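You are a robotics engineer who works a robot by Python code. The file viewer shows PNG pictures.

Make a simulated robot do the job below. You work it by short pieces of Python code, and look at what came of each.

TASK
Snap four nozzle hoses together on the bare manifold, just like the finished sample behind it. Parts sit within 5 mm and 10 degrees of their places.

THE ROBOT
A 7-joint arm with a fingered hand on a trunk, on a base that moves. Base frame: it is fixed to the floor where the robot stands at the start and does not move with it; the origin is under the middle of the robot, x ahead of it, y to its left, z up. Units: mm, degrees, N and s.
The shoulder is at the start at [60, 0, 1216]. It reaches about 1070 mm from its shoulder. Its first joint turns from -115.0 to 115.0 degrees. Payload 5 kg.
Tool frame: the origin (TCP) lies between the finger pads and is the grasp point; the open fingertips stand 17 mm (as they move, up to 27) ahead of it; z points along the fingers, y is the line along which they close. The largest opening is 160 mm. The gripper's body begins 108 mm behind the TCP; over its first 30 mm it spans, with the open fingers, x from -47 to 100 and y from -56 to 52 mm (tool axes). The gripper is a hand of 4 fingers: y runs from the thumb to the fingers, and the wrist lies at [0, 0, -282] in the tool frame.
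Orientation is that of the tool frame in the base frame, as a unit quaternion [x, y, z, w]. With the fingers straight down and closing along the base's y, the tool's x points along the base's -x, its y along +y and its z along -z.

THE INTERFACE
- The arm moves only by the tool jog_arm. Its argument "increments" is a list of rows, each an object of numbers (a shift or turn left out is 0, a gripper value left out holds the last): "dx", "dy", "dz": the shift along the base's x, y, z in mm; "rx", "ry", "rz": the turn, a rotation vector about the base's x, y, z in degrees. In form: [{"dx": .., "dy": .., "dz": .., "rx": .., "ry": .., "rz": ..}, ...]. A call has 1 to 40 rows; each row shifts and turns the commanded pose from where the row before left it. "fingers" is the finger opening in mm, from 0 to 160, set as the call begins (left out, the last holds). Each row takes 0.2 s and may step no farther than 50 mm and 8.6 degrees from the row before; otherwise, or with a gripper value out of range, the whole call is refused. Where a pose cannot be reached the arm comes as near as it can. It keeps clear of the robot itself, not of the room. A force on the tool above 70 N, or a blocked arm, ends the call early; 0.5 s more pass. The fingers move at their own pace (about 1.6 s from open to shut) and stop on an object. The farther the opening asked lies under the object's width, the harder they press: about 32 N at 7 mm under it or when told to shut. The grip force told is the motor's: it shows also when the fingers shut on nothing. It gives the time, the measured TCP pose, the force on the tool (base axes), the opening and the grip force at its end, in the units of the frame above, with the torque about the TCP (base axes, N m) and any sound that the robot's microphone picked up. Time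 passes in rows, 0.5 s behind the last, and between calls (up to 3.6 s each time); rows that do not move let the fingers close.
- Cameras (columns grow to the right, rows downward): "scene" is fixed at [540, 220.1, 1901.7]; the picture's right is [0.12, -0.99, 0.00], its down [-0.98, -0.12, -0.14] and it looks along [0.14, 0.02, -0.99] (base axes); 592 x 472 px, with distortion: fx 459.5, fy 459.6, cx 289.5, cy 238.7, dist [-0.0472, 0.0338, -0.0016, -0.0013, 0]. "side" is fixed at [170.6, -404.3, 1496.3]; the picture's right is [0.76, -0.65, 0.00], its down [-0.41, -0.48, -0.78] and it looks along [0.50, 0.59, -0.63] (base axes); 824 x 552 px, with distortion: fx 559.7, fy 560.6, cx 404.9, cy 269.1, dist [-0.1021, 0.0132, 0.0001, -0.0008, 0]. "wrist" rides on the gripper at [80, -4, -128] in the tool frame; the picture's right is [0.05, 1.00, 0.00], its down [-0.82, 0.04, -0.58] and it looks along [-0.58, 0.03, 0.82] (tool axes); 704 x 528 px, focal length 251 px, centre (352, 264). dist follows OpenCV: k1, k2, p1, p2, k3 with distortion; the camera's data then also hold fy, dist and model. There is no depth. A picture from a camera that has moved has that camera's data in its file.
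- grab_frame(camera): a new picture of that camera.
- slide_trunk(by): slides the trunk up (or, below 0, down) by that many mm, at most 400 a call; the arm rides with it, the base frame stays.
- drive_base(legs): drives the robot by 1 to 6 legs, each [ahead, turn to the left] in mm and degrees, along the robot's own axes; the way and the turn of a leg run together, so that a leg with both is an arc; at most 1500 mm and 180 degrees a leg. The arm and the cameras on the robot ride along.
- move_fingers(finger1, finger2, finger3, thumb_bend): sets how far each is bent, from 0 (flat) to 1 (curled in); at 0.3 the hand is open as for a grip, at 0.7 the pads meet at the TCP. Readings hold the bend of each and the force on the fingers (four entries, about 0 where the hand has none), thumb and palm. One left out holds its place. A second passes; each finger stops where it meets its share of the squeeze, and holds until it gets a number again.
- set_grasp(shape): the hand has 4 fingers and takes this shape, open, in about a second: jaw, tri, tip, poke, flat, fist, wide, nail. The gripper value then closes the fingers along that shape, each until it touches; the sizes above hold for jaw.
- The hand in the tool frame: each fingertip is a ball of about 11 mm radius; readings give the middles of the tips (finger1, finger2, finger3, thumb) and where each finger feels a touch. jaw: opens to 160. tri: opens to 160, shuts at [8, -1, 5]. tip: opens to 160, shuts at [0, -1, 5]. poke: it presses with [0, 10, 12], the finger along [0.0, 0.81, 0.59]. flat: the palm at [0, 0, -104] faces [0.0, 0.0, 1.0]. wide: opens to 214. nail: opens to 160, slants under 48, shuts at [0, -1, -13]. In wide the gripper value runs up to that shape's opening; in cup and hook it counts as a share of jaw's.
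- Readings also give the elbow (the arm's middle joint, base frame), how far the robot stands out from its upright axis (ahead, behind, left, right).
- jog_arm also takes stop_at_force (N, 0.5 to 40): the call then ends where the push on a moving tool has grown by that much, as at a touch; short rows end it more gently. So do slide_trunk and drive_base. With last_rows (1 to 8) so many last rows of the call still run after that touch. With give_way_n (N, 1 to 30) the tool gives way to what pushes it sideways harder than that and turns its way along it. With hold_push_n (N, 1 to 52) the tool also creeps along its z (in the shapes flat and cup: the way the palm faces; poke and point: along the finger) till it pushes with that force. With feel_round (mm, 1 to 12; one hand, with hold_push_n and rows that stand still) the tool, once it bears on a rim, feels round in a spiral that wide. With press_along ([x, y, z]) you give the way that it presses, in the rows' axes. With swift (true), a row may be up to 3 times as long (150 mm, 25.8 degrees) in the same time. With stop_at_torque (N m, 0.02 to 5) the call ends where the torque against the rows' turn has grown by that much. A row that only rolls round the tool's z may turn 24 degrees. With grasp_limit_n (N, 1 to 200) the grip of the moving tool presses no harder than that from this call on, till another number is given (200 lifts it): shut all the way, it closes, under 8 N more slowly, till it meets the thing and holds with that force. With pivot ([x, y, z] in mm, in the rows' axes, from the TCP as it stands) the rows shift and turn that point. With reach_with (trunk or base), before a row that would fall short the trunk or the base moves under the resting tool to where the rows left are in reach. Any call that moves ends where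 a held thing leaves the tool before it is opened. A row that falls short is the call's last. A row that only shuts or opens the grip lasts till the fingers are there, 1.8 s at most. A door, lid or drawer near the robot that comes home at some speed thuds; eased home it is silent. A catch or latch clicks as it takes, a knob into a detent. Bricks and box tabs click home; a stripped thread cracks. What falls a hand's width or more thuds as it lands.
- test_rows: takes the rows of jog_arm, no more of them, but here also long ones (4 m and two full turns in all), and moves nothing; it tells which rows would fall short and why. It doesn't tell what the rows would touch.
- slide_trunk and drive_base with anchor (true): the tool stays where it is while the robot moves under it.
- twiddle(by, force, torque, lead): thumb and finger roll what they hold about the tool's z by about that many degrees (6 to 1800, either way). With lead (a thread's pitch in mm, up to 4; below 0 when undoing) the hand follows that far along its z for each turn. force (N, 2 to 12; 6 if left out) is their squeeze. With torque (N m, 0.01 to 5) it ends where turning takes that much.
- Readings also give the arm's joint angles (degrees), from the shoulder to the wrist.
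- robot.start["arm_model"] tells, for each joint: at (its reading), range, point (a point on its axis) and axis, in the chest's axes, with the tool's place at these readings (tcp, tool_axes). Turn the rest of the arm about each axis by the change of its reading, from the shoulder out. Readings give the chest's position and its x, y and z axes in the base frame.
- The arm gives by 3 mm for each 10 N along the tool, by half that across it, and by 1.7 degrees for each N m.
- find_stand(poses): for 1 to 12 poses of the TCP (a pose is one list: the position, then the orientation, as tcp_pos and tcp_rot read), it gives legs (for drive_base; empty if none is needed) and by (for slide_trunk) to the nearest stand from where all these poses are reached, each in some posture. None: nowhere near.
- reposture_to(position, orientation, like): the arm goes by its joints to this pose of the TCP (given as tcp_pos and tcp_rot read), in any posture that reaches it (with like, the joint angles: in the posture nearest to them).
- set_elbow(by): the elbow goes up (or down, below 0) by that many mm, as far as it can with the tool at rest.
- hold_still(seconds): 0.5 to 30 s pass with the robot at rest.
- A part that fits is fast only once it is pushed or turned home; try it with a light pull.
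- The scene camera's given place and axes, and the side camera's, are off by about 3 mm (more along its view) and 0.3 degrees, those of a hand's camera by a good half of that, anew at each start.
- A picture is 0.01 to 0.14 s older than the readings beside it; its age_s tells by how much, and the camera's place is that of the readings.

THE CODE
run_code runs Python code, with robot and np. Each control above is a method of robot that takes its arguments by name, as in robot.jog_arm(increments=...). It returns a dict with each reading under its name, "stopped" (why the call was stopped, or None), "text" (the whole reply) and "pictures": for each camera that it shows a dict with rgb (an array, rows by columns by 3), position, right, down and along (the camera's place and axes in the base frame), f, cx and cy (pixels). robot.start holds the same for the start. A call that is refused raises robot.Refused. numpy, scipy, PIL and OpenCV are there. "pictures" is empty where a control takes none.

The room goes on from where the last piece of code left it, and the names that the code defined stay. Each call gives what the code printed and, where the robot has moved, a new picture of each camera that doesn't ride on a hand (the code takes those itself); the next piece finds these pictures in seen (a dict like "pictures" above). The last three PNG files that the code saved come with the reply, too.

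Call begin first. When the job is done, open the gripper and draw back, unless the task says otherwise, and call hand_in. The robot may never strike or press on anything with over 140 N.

Request:
begin()

```text
The code runs in /workdir/runs/start0.
clock: 0.0
tcp_pos: [395.2, 179.6, 1110.1]
tcp_rot: [0.0, 1.0, 0.0, 0.0]
ft_force: [-0.4, 0.0, -1.1]
ft_torque: [-0.03, 0.03, 0.02]
width: 159.9
grasp_force: 0.1
shape: jaw
bend: [0.3, 0.3, 0.3, 0.3]
finger forces: [0.0, 0.0, 0.0, 0.1, 0.0, 0.0]
fingertips: [[30.0, 90.1, 6.7], [-0.3, 90.1, 7.1], [-29.6, 90.1, 6.9], [0.4, -91.7, 4.1]]
joint angles: [-14.9, 0.9, 13.3, 127.0, -16.7, 61.0, -78.1]
elbow: [101.3, 18.4, 1599.8]
trunk travel left (down, up): [-825.0, 165.0]
robot x, y, heading: [0.5, 0.4, -0.2]
stands out: [455.0, 302.0, 345.0, 345.0]
chest position: [-0.2, 0.8, 1215.5]
chest axes: [[1.0, 0.0, 0.0], [0.0, 1.0, -0.0001], [0.0, 0.0001, 1.0]]
at 0 s; pictures: scene, side
```

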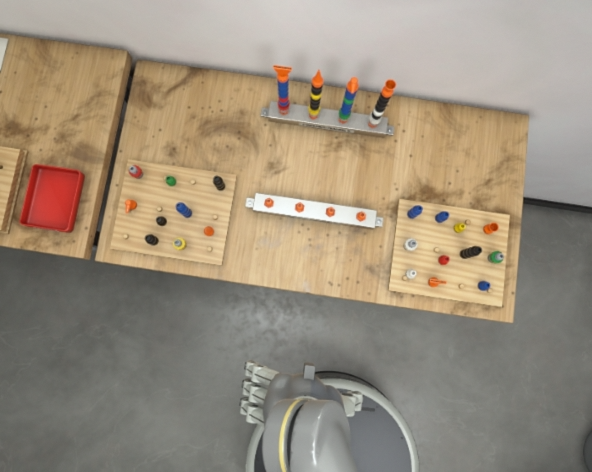

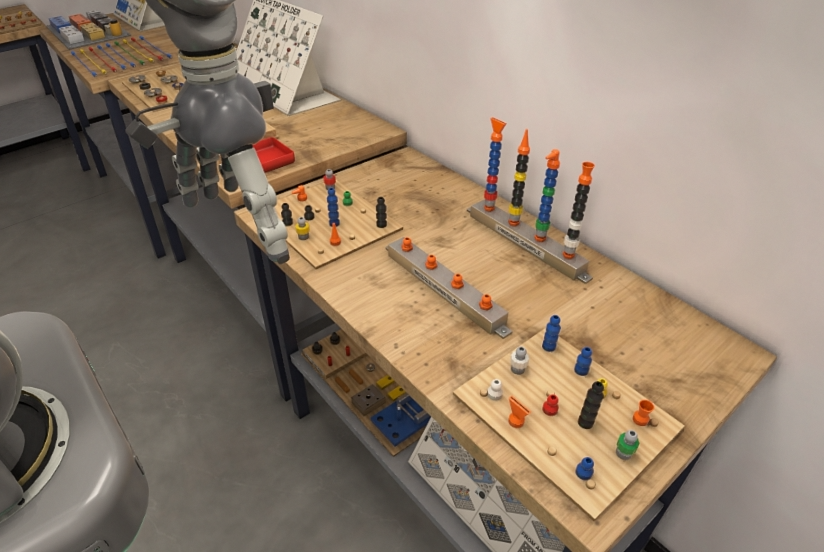

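```python
from PIL import Image
import cv2, json
print(robot.start.keys())
print(robot.start['arm_model'])
for k,p in robot.start['pictures'].items():
    print(k,{a:b for a,b in p.items() if a!='rgb'})
def crop(rgb,box,s,name):
    im=Image.fromarray(rgb).crop(box)
    im=im.resize((int(im.width*s),int(im.height*s)),Image.LANCZOS); im.save(name)
P=robot.start['pictures']
crop(P['side']['rgb'],(440,100,640,300),5,'a.png')
crop(P['side']['rgb'],(440,300,700,530),4,'b.png')
crop(P['side']['rgb'],(250,150,530,350),4,'c.png')
```

```text
dict_keys(['stopped', 'text', 'clock', 'tcp_pos', 'tcp_rot', 'ft_force', 'ft_torque', 'width', 'grasp_force', 'shape', 'bend', 'finger forces', 'fingertips', 'joint angles', 'elbow', 'trunk travel left (down, up)', 'robot x, y, heading', 'stands out', 'chest position', 'chest axes', 'pictures', 'arm_model'])
{'at': [-14.9, 0.89, 13.3, 127.01, -16.67, 60.98, -78.05], 'range': [[-112.0, 112.0], [-18.0, 155.0], [-147.0, 147.0], [2.0, 147.0], [-164.0, 164.0], [-164.0, 164.0], [-172.0, 172.0]], 'point': [[60.0, -0.1, -99.9], [60.0, -0.1, 0.1], [61.7, 0.3, 116.1], [100.6, 20.1, 386.3], [209.4, 78.6, 340.3], [395.1, 178.9, 176.2], [395.1, 178.9, 106.2]], 'axis': [[0.0, 0.0001, -1.0], [-0.2572, 0.9664, 0.0001], [0.015, 0.0039, 0.9999], [-0.4726, 0.8813, 0.0037], [0.6946, 0.3751, -0.6139], [-0.1793, 0.8472, -0.5001], [0.0001, 0.0001, -1.0]], 'slides': [False, False, False, False, False, False, False], 'tcp': [395.1, 178.9, -105.5], 'tool_axes': [[-1.0, -0.0001, -0.0001], [-0.0001, 1.0, 0.0001], [0.0001, 0.0001, -1.0]]}
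scene {'position': array([ 540. ,  220.1, 1901.7]), 'right': array([ 0.1246, -0.9922,  0.    ]), 'down': array([-0.982 , -0.1233, -0.1428]), 'along': array([ 0.1417,  0.0178, -0.9897]), 'f': 459.5, 'cx': 289.5, 'cy': 238.7, 'fy': 459.6, 'dist': array([-0.0472,  0.0338, -0.0016, -0.0013,  0.    ]), 'model': 'radial', 'age_s': 0.103}
wrist {'position': array([ 315. ,  174.2, 1237.8]), 'right': array([-5.280e-02,  9.986e-01,  9.000e-04]), 'down': array([0.8162, 0.0426, 0.5763]), 'along': array([ 0.5754,  0.0312, -0.8173]), 'f': 251.1, 'cx': 352.0, 'cy': 264.0, 'age_s': 0.113}
side {'position': array([ 170.6, -404.3, 1496.3]), 'right': array([ 0.7627, -0.6467,  0.    ]), 'down': array([-0.4058, -0.4786, -0.7786]), 'along': array([ 0.5036,  0.5939, -0.6275]), 'f': 559.7, 'cx': 404.9, 'cy': 269.1, 'fy': 560.6, 'dist': array([-1.021e-01,  1.320e-02,  1.000e-04, -8.000e-04,  0.000e+00]), 'model': 'radial', 'age_s': 0.124}
at 0 s; pictures: a.png, b.png, c.png
```

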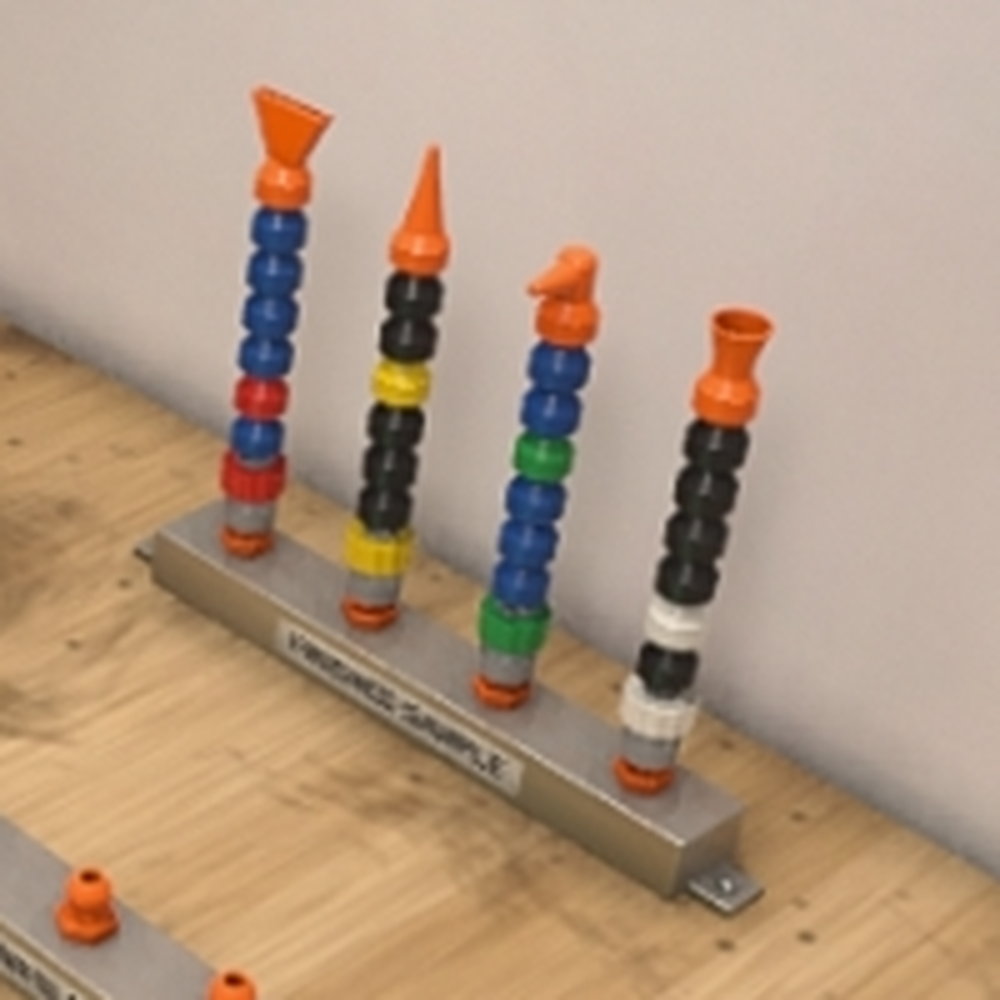

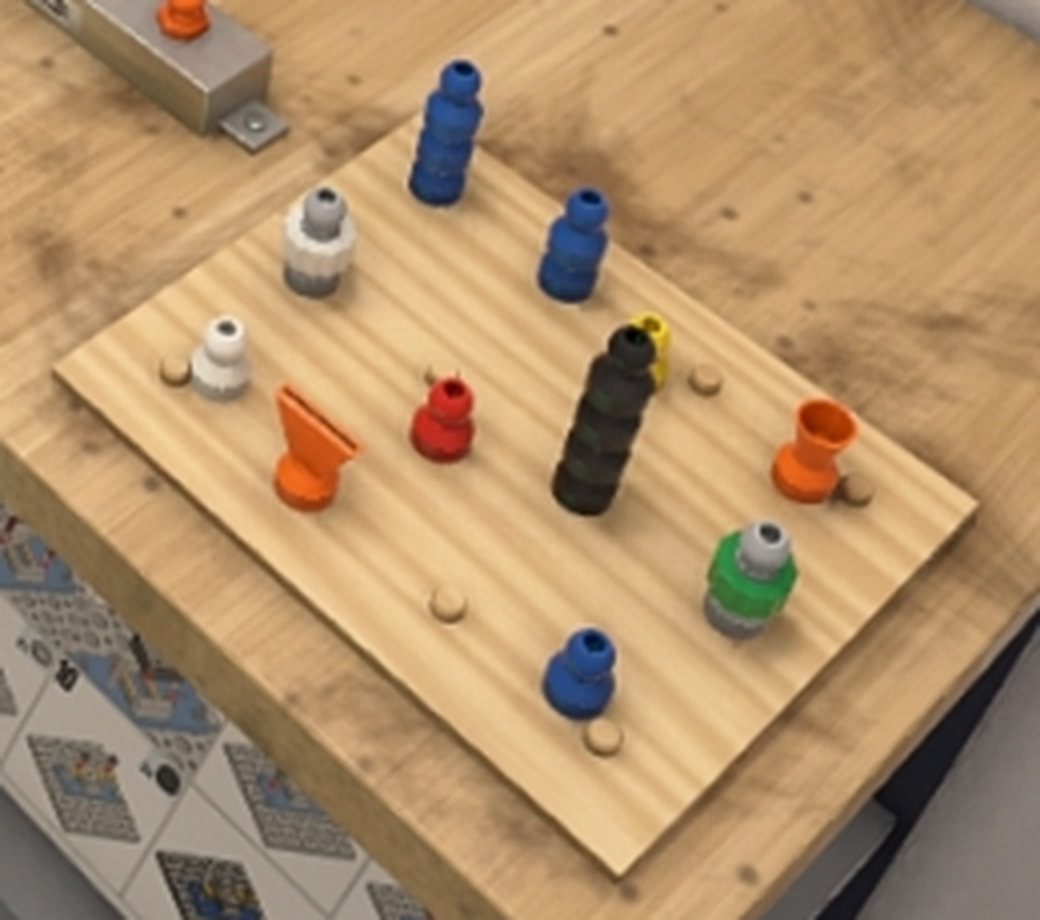

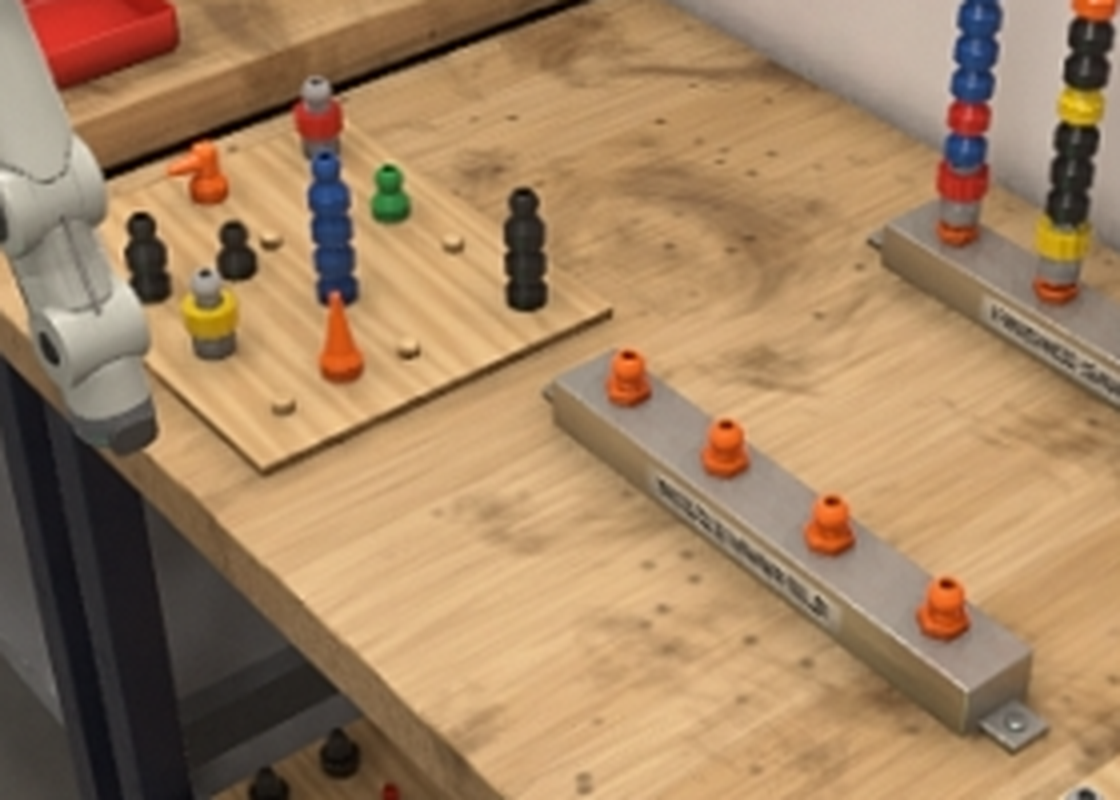

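```python
crop(P['scene']['rgb'],(100,145,250,275),7,'a.png')
crop(P['scene']['rgb'],(380,185,530,315),7,'b.png')
crop(P['scene']['rgb'],(235,55,405,240),6,'c.png')
def KD(p):
    K=np.array([[p['f'],0,p['cx']],[0,p.get('fy',p['f']),p['cy']],[0,0,1.]])
    return K,np.array(p.get('dist',np.zeros(5)),float)
def Rc(p): return np.array([p['right'],p['down'],p['along']],float)
def ray(p,u,v):
    K,D=KD(p)
    n=cv2.undistortPoints(np.array([[[u,v]]],float),K,D)[0,0]
    d=Rc(p).T@np.array([n[0],n[1],1.]); return np.array(p['position'],float),d/np.linalg.norm(d)
def proj(p,X):
    K,D=KD(p); X=np.atleast_2d(np.array(X,float))
    c=(X-p['position'])@Rc(p).T
    return cv2.projectPoints(c,np.zeros(3),np.zeros(3),K,D)[0][:,0]
def tri(obs):
    A=np.zeros((3,3));b=np.zeros(3);rs=[]
    for p,u,v in obs:
        o,d=ray(p,u,v);M=np.eye(3)-np.outer(d,d);A+=M;b+=M@o;rs.append((o,M))
    X=np.linalg.solve(A,b)
    return X,[round(float(np.linalg.norm(M@(X-o))),2) for o,M in rs]
def onz(p,u,v,z):
    o,d=ray(p,u,v); return o+d*(z-o[2])/d[2]
np.set_printoptions(precision=2,suppress=True,linewidth=160)
```

```text
at 0 s; pictures: a.png, b.png, c.png
```

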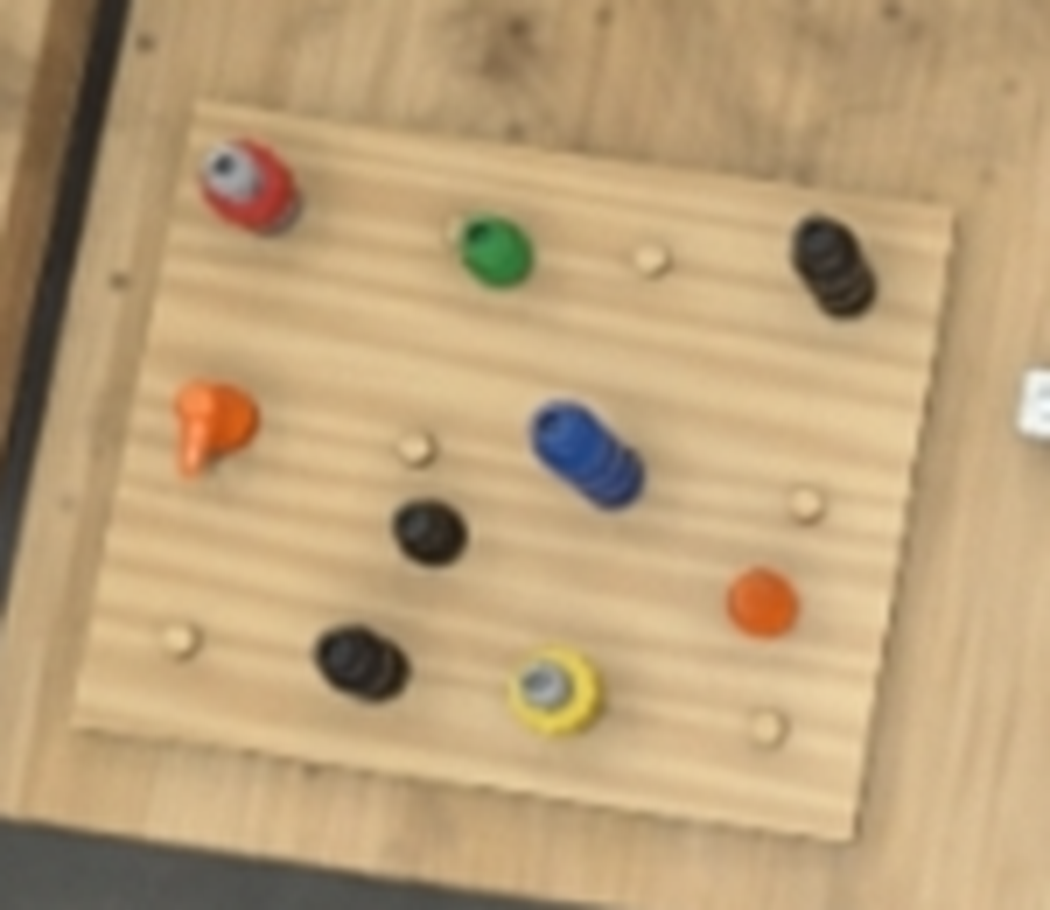

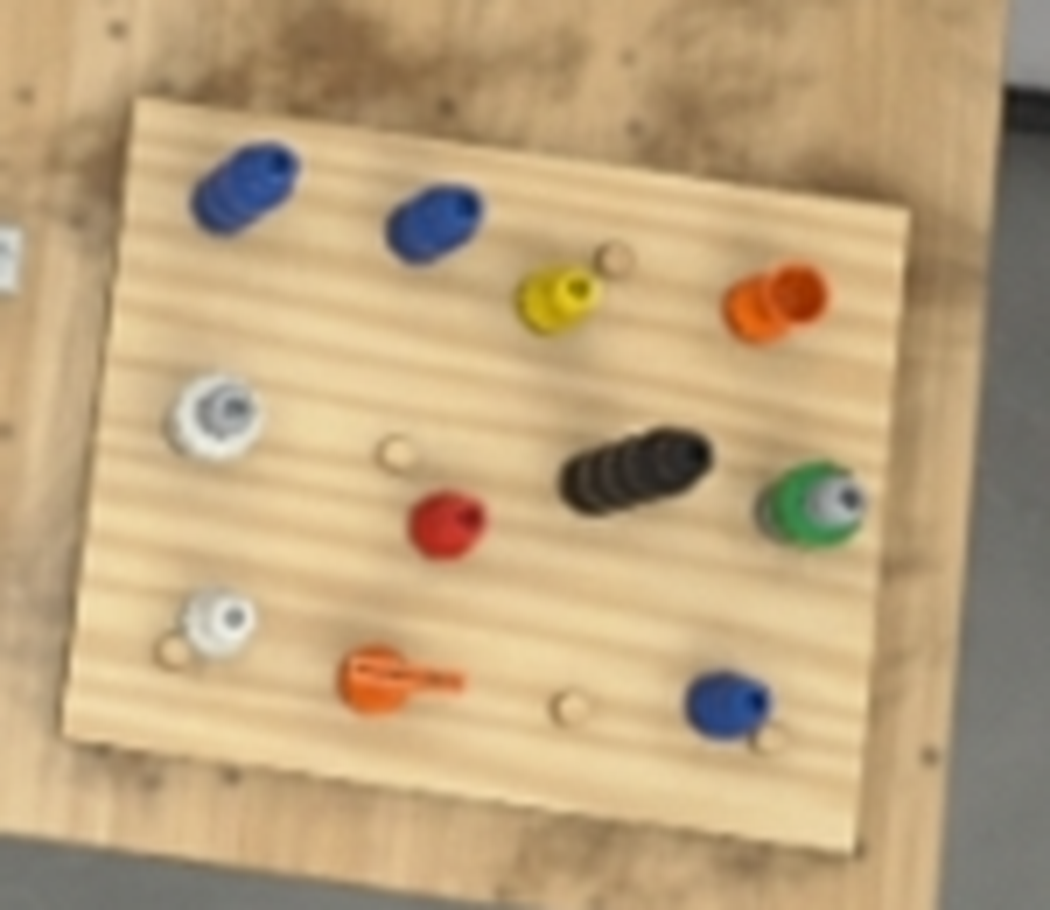

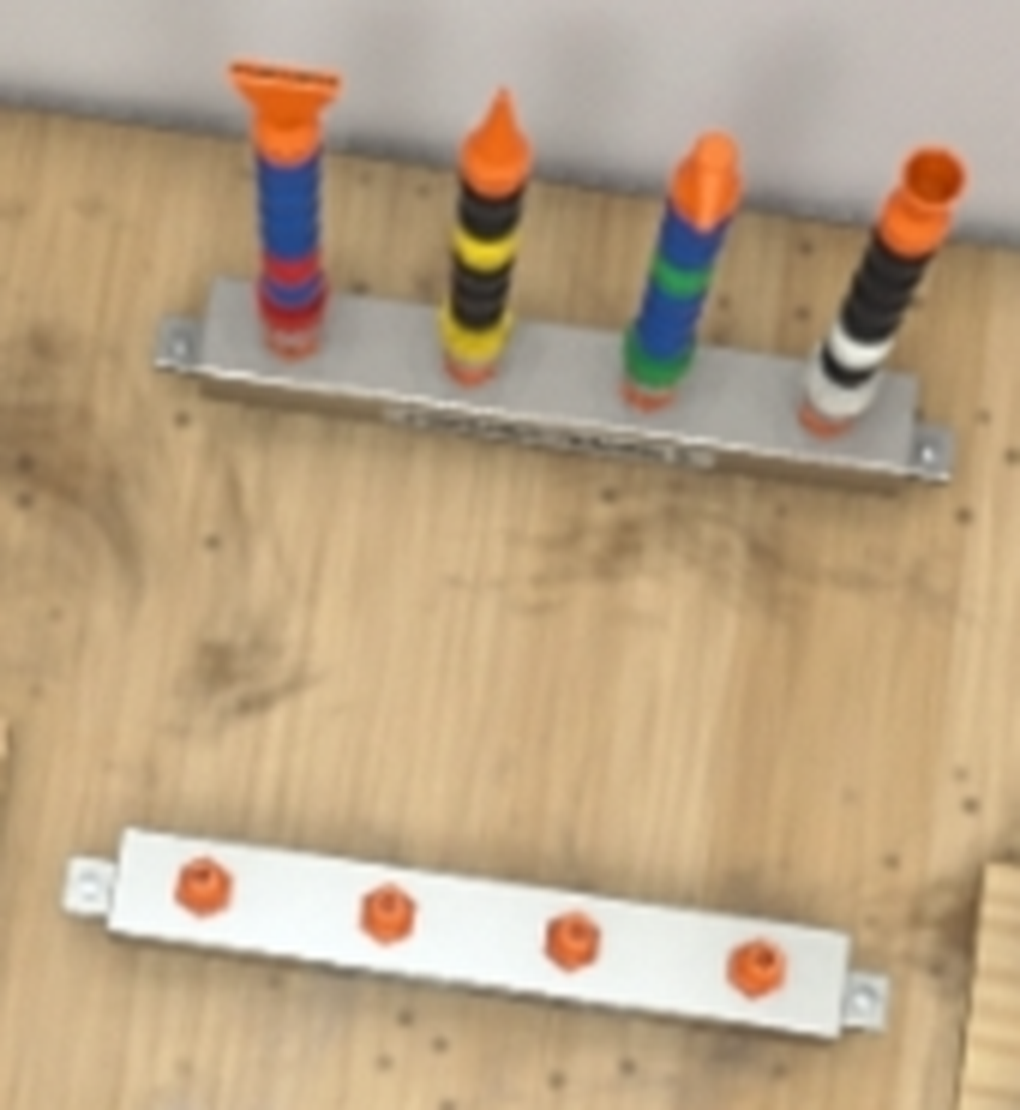

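```python
S,D=P['scene'],P['side']
def cv(box,s): return lambda x,y:(box[0]+x/s-0.5,box[1]+y/s-0.5)
sa=cv((100,145),7);sb=cv((380,185),7);sc=cv((235,55),6)
da=cv((440,100),5);db=cv((440,300),4);dc=cv((250,150),4)
pts={
'port1':(sc(203,876),dc(629,354)),'port2':(sc(391,903),dc(727,424)),'port3':(sc(578,930),dc(833,499)),'port4':(sc(765,958),dc(948,582)),
'vred':(sa(222,165),dc(316,80)),'green1':(sa(482,235),dc(389,168)),'black3':(sa(815,235),dc(523,192)),'blue4':(sa(550,423),dc(325,155)),
'black1':(sa(412,527),dc(234,225)),'black2':(sa(340,652),dc(140,216)),'vyel':(sa(540,683),dc(207,273)),
'blue3':(sb(280,162),db(463,68)),'blue2':(sb(465,205),db(591,197)),'yel1':(sb(579,288),db(652,322)),'flare':(sb(798,294),db(826,424)),
'vwhite':(sb(235,407),db(325,196)),'red1':(sb(468,517),db(453,388)),'black4':(sb(694,453),db(633,335)),'vgreen':(sb(848,498),db(769,534)),
'white1':(sb(234,618),db(227,327)),'blue1':(sb(754,703),db(593,640)),
'RB_c1':(sb(66,735),db(54,371)),'RB_c2':(sb(856,852),db(620,872)),'RB_c3':(sb(908,212),db(977,503)),
'LB_c1':(sa(853,838),dc(266,468)),'LB_c2':(sa(953,208),dc(611,311)),
'peg':(sb(570,707),db(448,602)),
'boltR':(sc(865,1000),dc(1014,720)),'SboltR':(sc(929,453),da(727,884)),
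'Scone':(sc(504,90),da(434,146)),'Sflare':(sc(934,177),da(742,324)),
'Sflat1':(sc(232,67),da(256,91)),'Sflat2':(sc(340,81),da(331,119)),
'man_c':(sc(838,1035),dc(966,690)),'man_c2':(sc(849,936),dc(1031,652)),'man_c3':(sc(108,930),dc(553,383)),
'Sman_c':(sc(910,470),da(680,846)),'Sman_c3':(sc(200,370),da(154,535)),
}
T0={}
for k,(a,b) in pts.items():
    X,r=tri([(S,*a),(D,*b)]);T0[k]=X;print(k,X,r)
Image.fromarray(P['wrist']['rgb']).save('a.png')
```

```text
port1 [777.23 302.19 827.9 ] [2.01, 2.01]
port2 [775.8  226.54 827.83] [1.89, 1.89]
port3 [774.41 151.36 828.05] [1.62, 1.62]
port4 [772.85  76.07 827.54] [1.3, 1.3]
vred [815.07 641.82 830.37] [1.97, 1.97]
green1 [805.92 553.9  811.66] [2.22, 2.22]
black3 [810.14 430.07 851.39] [2.09, 2.09]
blue4 [731.22 502.8  872.28] [2.13, 2.13]
black1 [701.11 560.52 811.93] [1.28, 1.28]
black2 [651.21 571.86 833.17] [2.94, 2.94]
vyel [650.56 503.36 830.06] [1.88, 1.88]
blue3 [800.29 -53.41 850.9 ] [1.18, 1.18]
blue2 [ 799.23 -123.95  829.78] [0.4, 0.4]
yel1 [ 779.97 -172.39  809.93] [0.17, 0.17]
flare [ 786.76 -247.92  812.09] [0.42, 0.42]
vwhite [719.55 -51.17 827.71] [1.54, 1.54]
red1 [ 695.3  -139.91  808.4 ] [0.88, 0.88]
black4 [ 716.64 -191.92  870.14] [0.67, 0.67]
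vgreen [ 715.67 -263.74  825.52] [0.35, 0.35]
white1 [650.67 -62.28 809.5 ] [0.96, 0.96]
blue1 [ 643.89 -243.15  808.82] [0.53, 0.53]
RB_c1 [605.25 -15.5  775.25] [2.06, 2.06]
RB_c2 [ 599.31 -296.46  776.09] [0.66, 0.66]
RB_c3 [ 829.95 -301.54  776.5 ] [0.14, 0.14]
LB_c1 [615.11 399.57 777.74] [2.51, 2.51]
LB_c2 [846.02 397.65 773.73] [2.54, 2.54]
peg [ 637.14 -190.57  779.38] [0.93, 0.93]
boltR [770.81  26.6  778.88] [1.55, 1.55]
SboltR [1012.54   20.9   777.49] [0.37, 0.37]
Scone [1017.57  221.31 1026.62] [1.5, 1.5]
Sflare [1013.39   69.95 1012.09] [0.7, 0.7]
Sflat1 [1018.57  315.61 1017.47] [2.25, 2.25]
Sflat2 [1019.48  277.08 1017.63] [0.56, 0.56]
man_c [750.42  40.   800.79] [1.7, 1.7]
man_c2 [792.48  39.01 798.82] [1.35, 1.35]
man_c3 [756.82 339.87 797.97] [1.87, 1.87]
Sman_c [993.02  33.43 800.38] [2.08, 2.08]
Sman_c3 [999.94 334.9  796.85] [2.69, 2.69]
at 0 s; pictures: a.png
```

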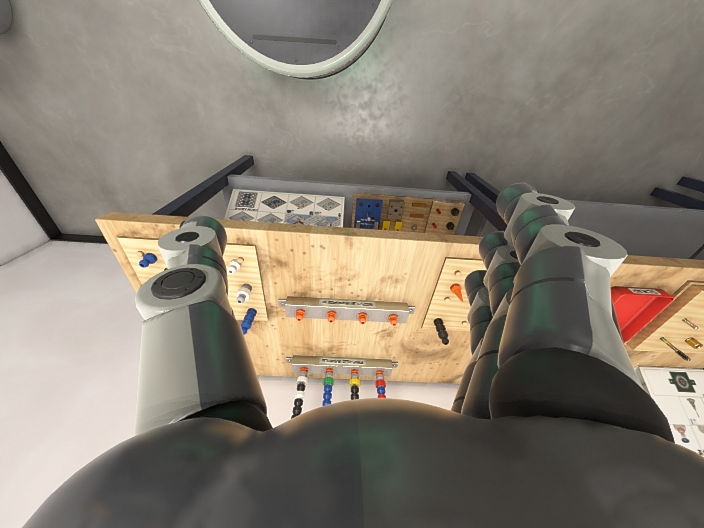

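```python
q=[0,1,0,0]
poses=[[815,642,800]+q,[815,642,950]+q,[716,-264,800]+q,[787,-248,950]+q,[775,302,1080]+q,[775,76,1080]+q,[644,-243,800]+q,[650,-62,800]+q]
r=robot.find_stand(poses=poses);print(r['text'])
ims=[]
for sh in ['tri','tip','nail']:
    r=robot.set_grasp(shape=sh);print(sh,r['width'],r['fingertips'],r['bend'])
    for w in [45,25]:
        r=robot.jog_arm(increments=[{}]*8,fingers=w);print(sh,r['width'],r['fingertips'],r['bend'])
    print(r['pictures'].keys())
    s=robot.grab_frame(camera='side')['pictures']['side']['rgb'][30:310,90:370]
    w=robot.grab_frame(camera='wrist')['pictures']['wrist']['rgb']
    ims.append(np.hstack([cv2.resize(s,(528,528),interpolation=cv2.INTER_CUBIC),w]))
    Image.fromarray(ims[-1]).save(sh+'.png')
print(r['text'])
```

```text
legs: [[0.0, 36.9], [375.0, 0.0], [0.0, -36.9]]
by: 0.0
tri 159.9 [[30.0, 90.1, 6.7], [-0.3, 90.1, 7.1], [-30.3, 122.0, -12.0], [0.4, -92.9, 3.9]] [0.3, 0.3, 0.03, 0.29]
tri 45.4 [[30.2, 33.1, 5.9], [0.0, 33.1, 6.5], [-29.7, 123.1, -12.9], [0.3, -34.8, 3.7]] [0.59, 0.59, 0.02, 0.58]
tri 26.3 [[30.1, 22.5, 5.6], [-0.8, 23.3, 6.0], [-30.0, 124.3, -14.3], [-0.4, -24.6, 4.4]] [0.64, 0.64, 0.02, 0.63]
dict_keys([])
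tip 159.9 [[29.7, 116.6, -9.1], [0.2, 88.7, 6.7], [-30.0, 124.3, -14.3], [0.1, -87.1, 6.0]] [0.09, 0.31, 0.02, 0.33]
tip 44.8 [[30.3, 124.6, -15.1], [-0.7, 33.1, 6.0], [-29.7, 124.2, -14.2], [0.7, -35.2, 4.1]] [0.01, 0.59, 0.01, 0.59]
tip 24.9 [[29.9, 122.6, -13.3], [-0.3, 23.1, 5.9], [-29.5, 124.5, -15.0], [0.2, -24.9, 3.8]] [0.02, 0.64, 0.01, 0.64]
dict_keys([])
nail 159.5 [[29.9, 122.6, -13.3], [0.0, 89.2, 7.5], [-29.5, 124.5, -15.0], [-0.3, -87.3, 6.3]] [0.02, 0.31, 0.01, 0.32]
nail 43.4 [[29.7, 124.8, -15.3], [0.2, 33.3, -11.9], [-29.6, 122.9, -13.2], [-0.3, -35.4, -14.3]] [0.01, 0.63, 0.02, 0.47]
nail 25.0 [[29.4, 123.0, -13.8], [0.6, 22.9, -12.2], [-30.2, 125.2, -15.3], [-0.5, -25.4, -14.4]] [0.02, 0.69, 0.02, 0.54]
dict_keys([])
clock: 22.1
tcp_pos: [395.2, 179.5, 1110.1]
tcp_rot: [0.0, 1.0, 0.0, 0.0]
ft_force: [0.7, 1.0, 0.1]
mean force: [0.08, 0.0, 0.03]
ft_torque: [0.01, 0.0, 0.0]
width: 25.0
grasp_force: 0.0
shape: nail
bend: [0.02, 0.69, 0.02, 0.54]
finger forces: [0.0, 0.1, 0.0, 0.0, 0.0, 0.0]
fingertips: [[29.4, 123.0, -13.8], [0.6, 22.9, -12.2], [-30.2, 125.2, -15.3], [-0.5, -25.4, -14.4]]
joint angles: [-14.9, 0.9, 13.3, 127.0, -16.7, 61.0, -78.1]
elbow: [101.3, 18.4, 1599.8]
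joints allow a turn about the tool's z of: [250.0, -90.0]
trunk travel left (down, up): [-825.0, 165.0]
robot x, y, heading: [0.5, 0.4, -0.2]
stands out: [455.0, 302.0, 345.0, 345.0]
chest position: [-0.2, 0.8, 1215.5]
chest axes: [[1.0, 0.0, 0.0], [0.0, 1.0, -0.0001], [0.0, 0.0001, 1.0]]
at 22 s; pictures: scene, side, tri.png, tip.png, nail.png
```

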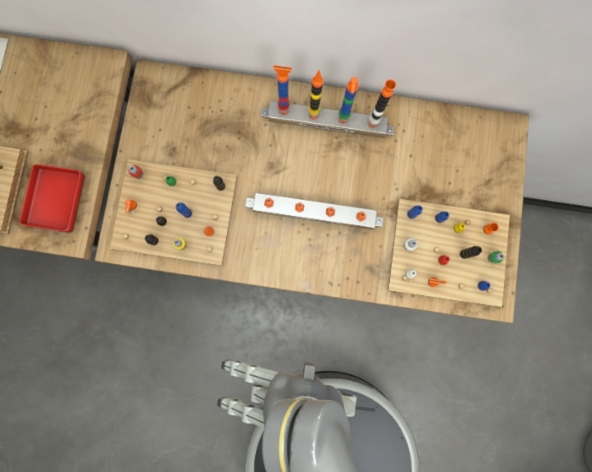

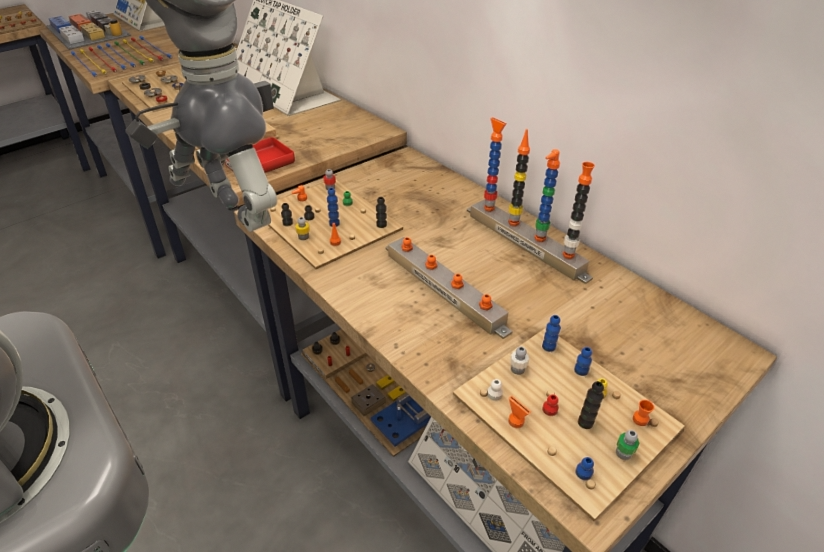

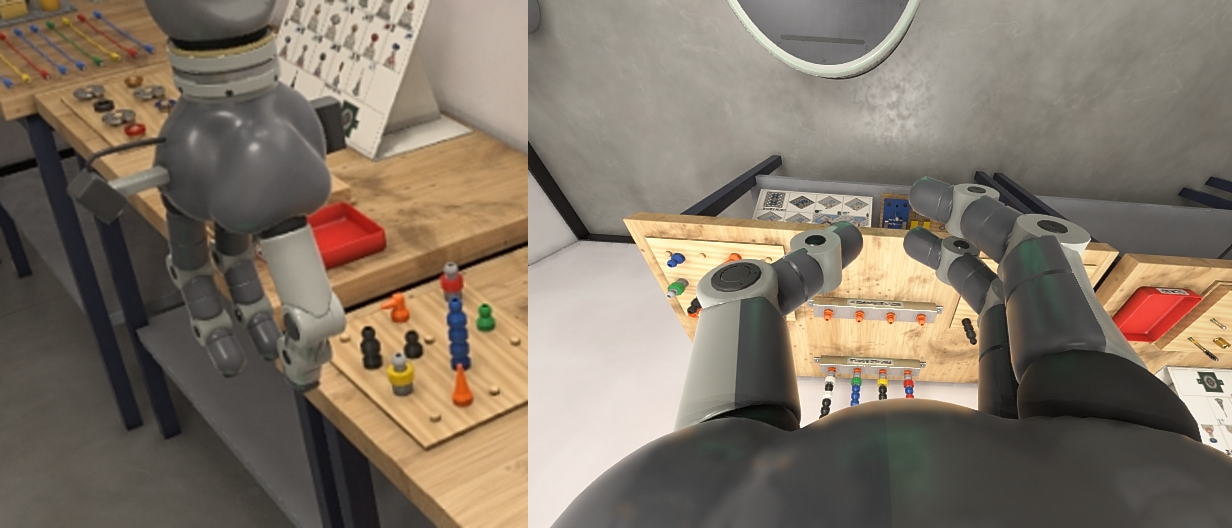

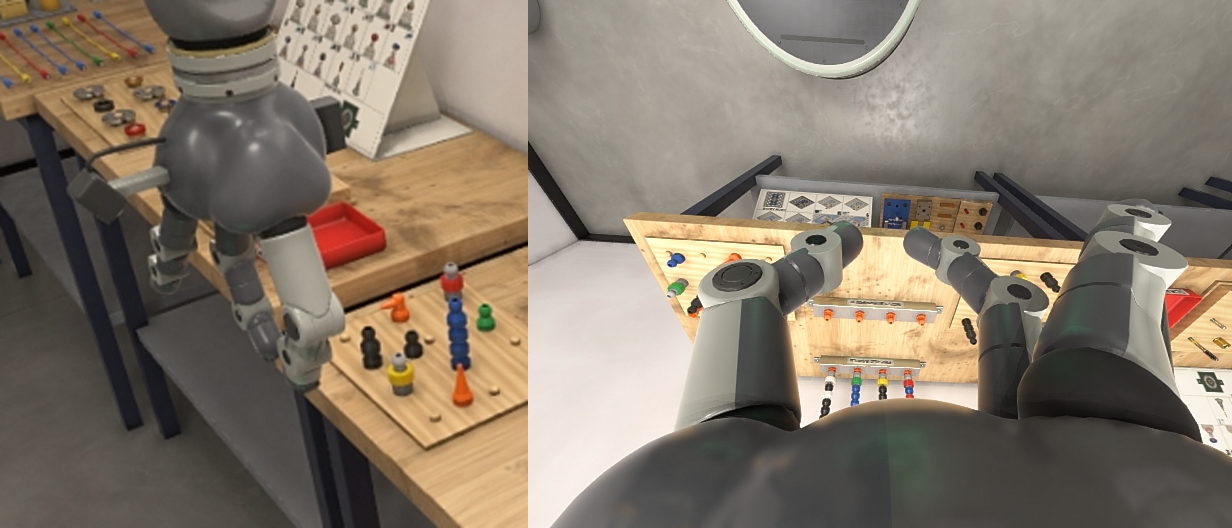

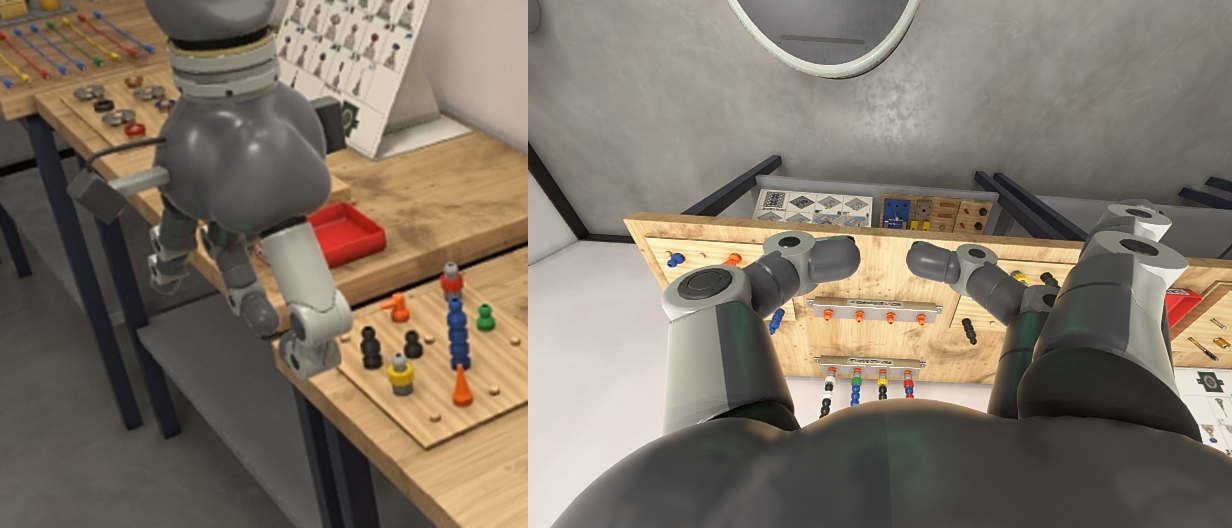

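```python
W=P['wrist']
for z in [0,100,200,300,400]:
    print(z,onz(S,330,372,z),onz(W,312,78,z),'shelf',onz(W,340,178,z), 'leg',onz(W,250,157,z),onz(W,452,173,z))
print(onz(S,97,262,770),onz(S,514,322,770),onz(S,529,113,770),onz(S,137,60,770))
r=robot.set_grasp(shape='tip')
r=robot.jog_arm(increments=[{}]*8,fingers=45)
```

```text
0 [293.45  24.27   0.  ] [294.33  15.61   0.  ] shelf [678.98 136.25   0.  ] leg [ 604.93 -282.85    0.  ] [627.02 673.1    0.  ]
100 [306.42  34.57 100.  ] [296.    28.42 100.  ] shelf [649.57 139.31 100.  ] leg [ 581.51 -245.93  100.  ] [601.81 632.8  100.  ]
200 [319.38  44.87 200.  ] [297.67  41.23 200.  ] shelf [620.17 142.38 200.  ] leg [ 558.09 -209.    200.  ] [576.6  592.49 200.  ]
300 [332.35  55.17 300.  ] [299.34  54.04 300.  ] shelf [590.76 145.45 300.  ] leg [ 534.66 -172.08  300.  ] [551.4  552.18 300.  ]
400 [345.31  65.46 400.  ] [301.01  66.86 400.  ] shelf [561.36 148.51 400.  ] leg [ 511.24 -135.15  400.  ] [526.19 511.88 400.  ]
[584.04 707.74 770.  ] [ 565.31 -332.52  770.  ] [1110.61 -342.69  770.  ] [1127.23  702.07  770.  ]
at 27 s; pictures: scene, side
```

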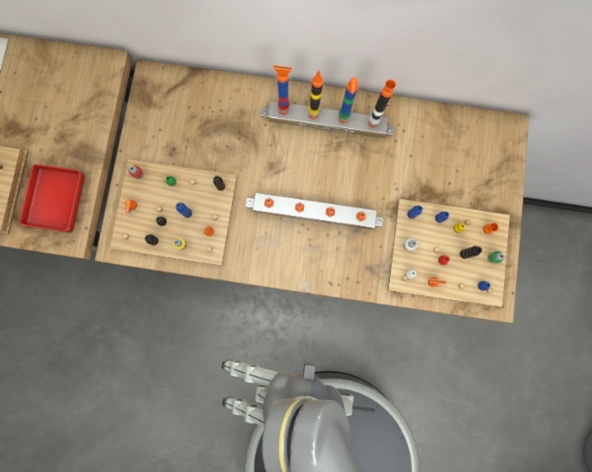

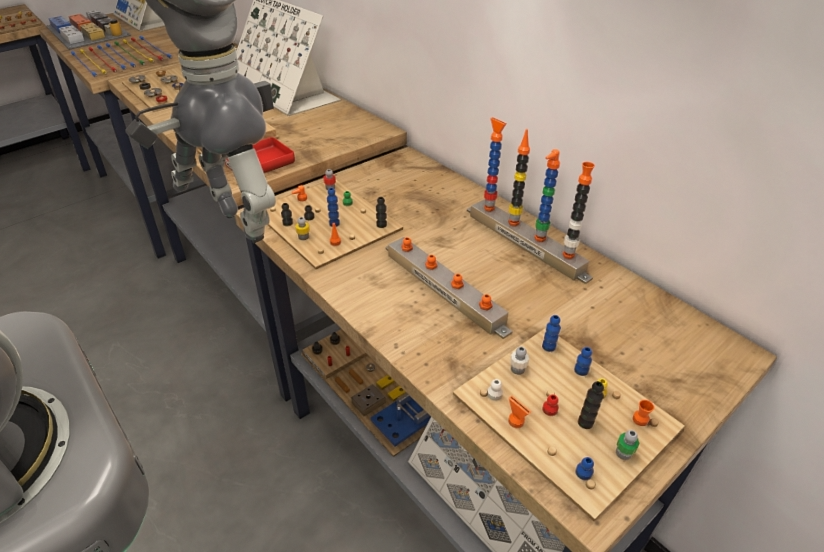

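```python
r=robot.drive_base(legs=[[0,50],[261,0],[0,-50],[38,0]]);print(r['text'])
```

```text
clock: 34.1
tcp_pos: [603.5, 377.2, 1109.5]
tcp_rot: [0.002, 1.0, 0.0, -0.001]
ft_force: [-0.1, -0.8, 0.0]
ft_torque: [-0.04, 0.09, 0.01]
width: 45.2
grasp_force: 0.1
shape: tip
bend: [0.02, 0.59, 0.02, 0.59]
finger forces: [0.0, 0.0, 0.1, 0.0, 0.0, 0.0]
fingertips: [[30.3, 123.0, -13.1], [-0.2, 33.4, 5.1], [-30.6, 124.8, -15.5], [0.2, -35.1, 4.6]]
joint angles: [-14.9, 0.9, 13.3, 127.0, -16.7, 61.0, -78.0]
elbow: [308.4, 219.5, 1600.6]
trunk travel left (down, up): [-825.0, 165.0]
robot x, y, heading: [207.6, 202.3, -0.4]
stands out: [456.0, 302.0, 345.0, 345.0]
chest position: [207.8, 199.2, 1215.3]
chest axes: [[1.0, -0.0038, -0.0009], [0.0038, 1.0, -0.0001], [0.0009, 0.0001, 1.0]]
at 34 s; pictures: scene, side
```

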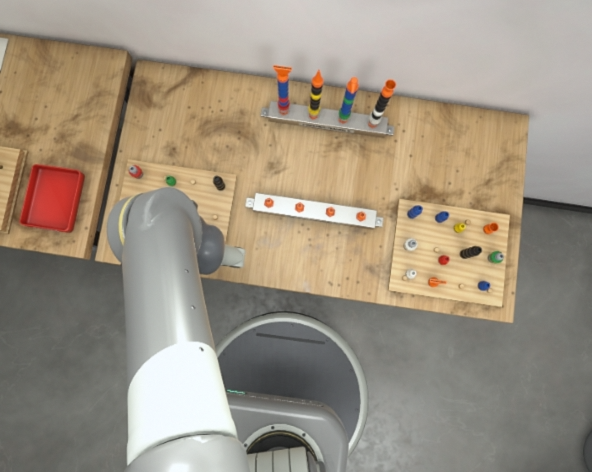

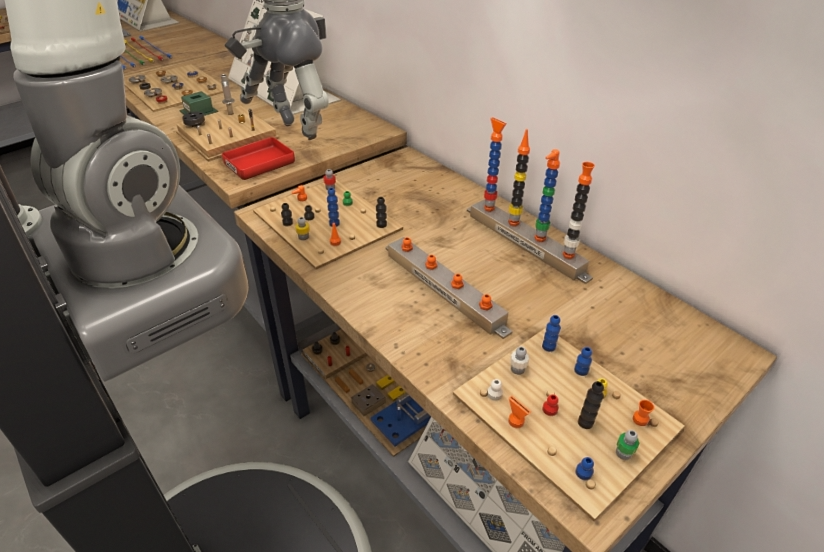

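```python
from scipy.spatial.transform import Rotation as Rot
R0=np.diag([-1.,1,-1])
last=r
def RR(yaw,tilt=None):
    R=Rot.from_euler('z',yaw,degrees=True).as_matrix()@R0
    return R
def pose(r=None):
    r=r or last
    return np.array(r['tcp_pos'],float),Rot.from_quat(r['tcp_rot']).as_matrix()
def yawof(R): return np.degrees(np.arctan2(-R[0,1],R[1,1]))
def jog(rows,**kw):
    global last
    last=robot.jog_arm(increments=rows,**kw)
    if last['stopped']: print('STOPPED:',last['stopped'])
    return last
def mkrows(dp,rv,step=35,astep=7):
    n=max(1,int(np.ceil(max(np.linalg.norm(dp)/step,np.linalg.norm(rv)/astep))))
    return [dict(dx=dp[0]/n,dy=dp[1]/n,dz=dp[2]/n,rx=rv[0]/n,ry=rv[1]/n,rz=rv[2]/n) for _ in range(n)]
def fl(rows): return [{k:float(v) for k,v in r.items()} for r in rows]
def delta(p,R):
    p0,Rn=pose()
    return np.array(p,float)-p0,Rot.from_matrix(R@Rn.T).as_rotvec(degrees=True)
def goto(p,R,step=35,astep=7,fix=0,tail=1,**kw):
    if np.isscalar(R): R=RR(R)
    dp,rv=delta(p,R)
    rows=fl(mkrows(dp,rv,step,astep))+[{}]*tail
    while rows:
        jog(rows[:40],**kw); rows=rows[40:]
        if last['stopped']: return last
    for i in range(fix):
        dp,rv=delta(p,R)
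        if np.linalg.norm(dp)<0.25 and np.linalg.norm(rv)<0.15: break
        jog(fl(mkrows(dp,rv))+[{}],**kw)
    return last
def st(r=None):
    r=r or last
    p,R=pose(r)
    print('p',p,'yaw %.1f'%yawof(R),'z',R[:,2].round(3).tolist(),'F',r.get('mean force',r['ft_force']),'T',r['ft_torque'],'w',r['width'],'g',r['grasp_force'],'J',r['joint angles'])
views=[]
def snap(cam='wrist',keep=True):
    r=robot.grab_frame(camera=cam); p=dict(r['pictures'][cam])
    p['tp'],p['tR']=pose(r if 'tcp_pos' in r else last)
    if keep and cam=='wrist': views.append(p)
    return p
goto([740,190,1000],0,fingers=120);st()
goto([740,190,900],0);st()
v=snap();Image.fromarray(v['rgb']).resize((1408,1056),Image.LANCZOS).save('a.png')
print({a:b for a,b in v.items() if a!='rgb'})
print(robot.grab_frame(camera='wrist')['text'])
```

```text
p [738.9 189.  998.1] yaw -0.2 z [-0.002, 0.0, -1.0] F [-0.6, -0.1, -0.1] T [0.03, 0.02, -0.04] w 118.7 g 0.0 J [3.5, 23.2, 2.8, 116.7, -13.9, 46.8, -101.8]
p [741.4 190.9 902.9] yaw 0.3 z [0.002, 0.0, -1.0] F [-0.8, -0.1, -0.2] T [0.0, 0.0, 0.0] w 118.7 g 0.1 J [3.2, 34.7, 2.9, 117.0, -11.8, 32.7, -96.7]
{'position': array([ 659.6,  186.2, 1030.5]), 'right': array([-0.06,  1.  , -0.  ]), 'down': array([0.81, 0.05, 0.58]), 'along': array([ 0.58,  0.03, -0.82]), 'f': 251.1, 'cx': 352.0, 'cy': 264.0, 'age_s': 0.105, 'tp': array([741.4, 190.9, 902.9]), 'tR': array([[-1.  , -0.01,  0.  ],
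       [-0.01,  1.  ,  0.  ],
       [-0.  , -0.  , -1.  ]])}
taken
at 37 s; pictures: scene, side, a.png
```

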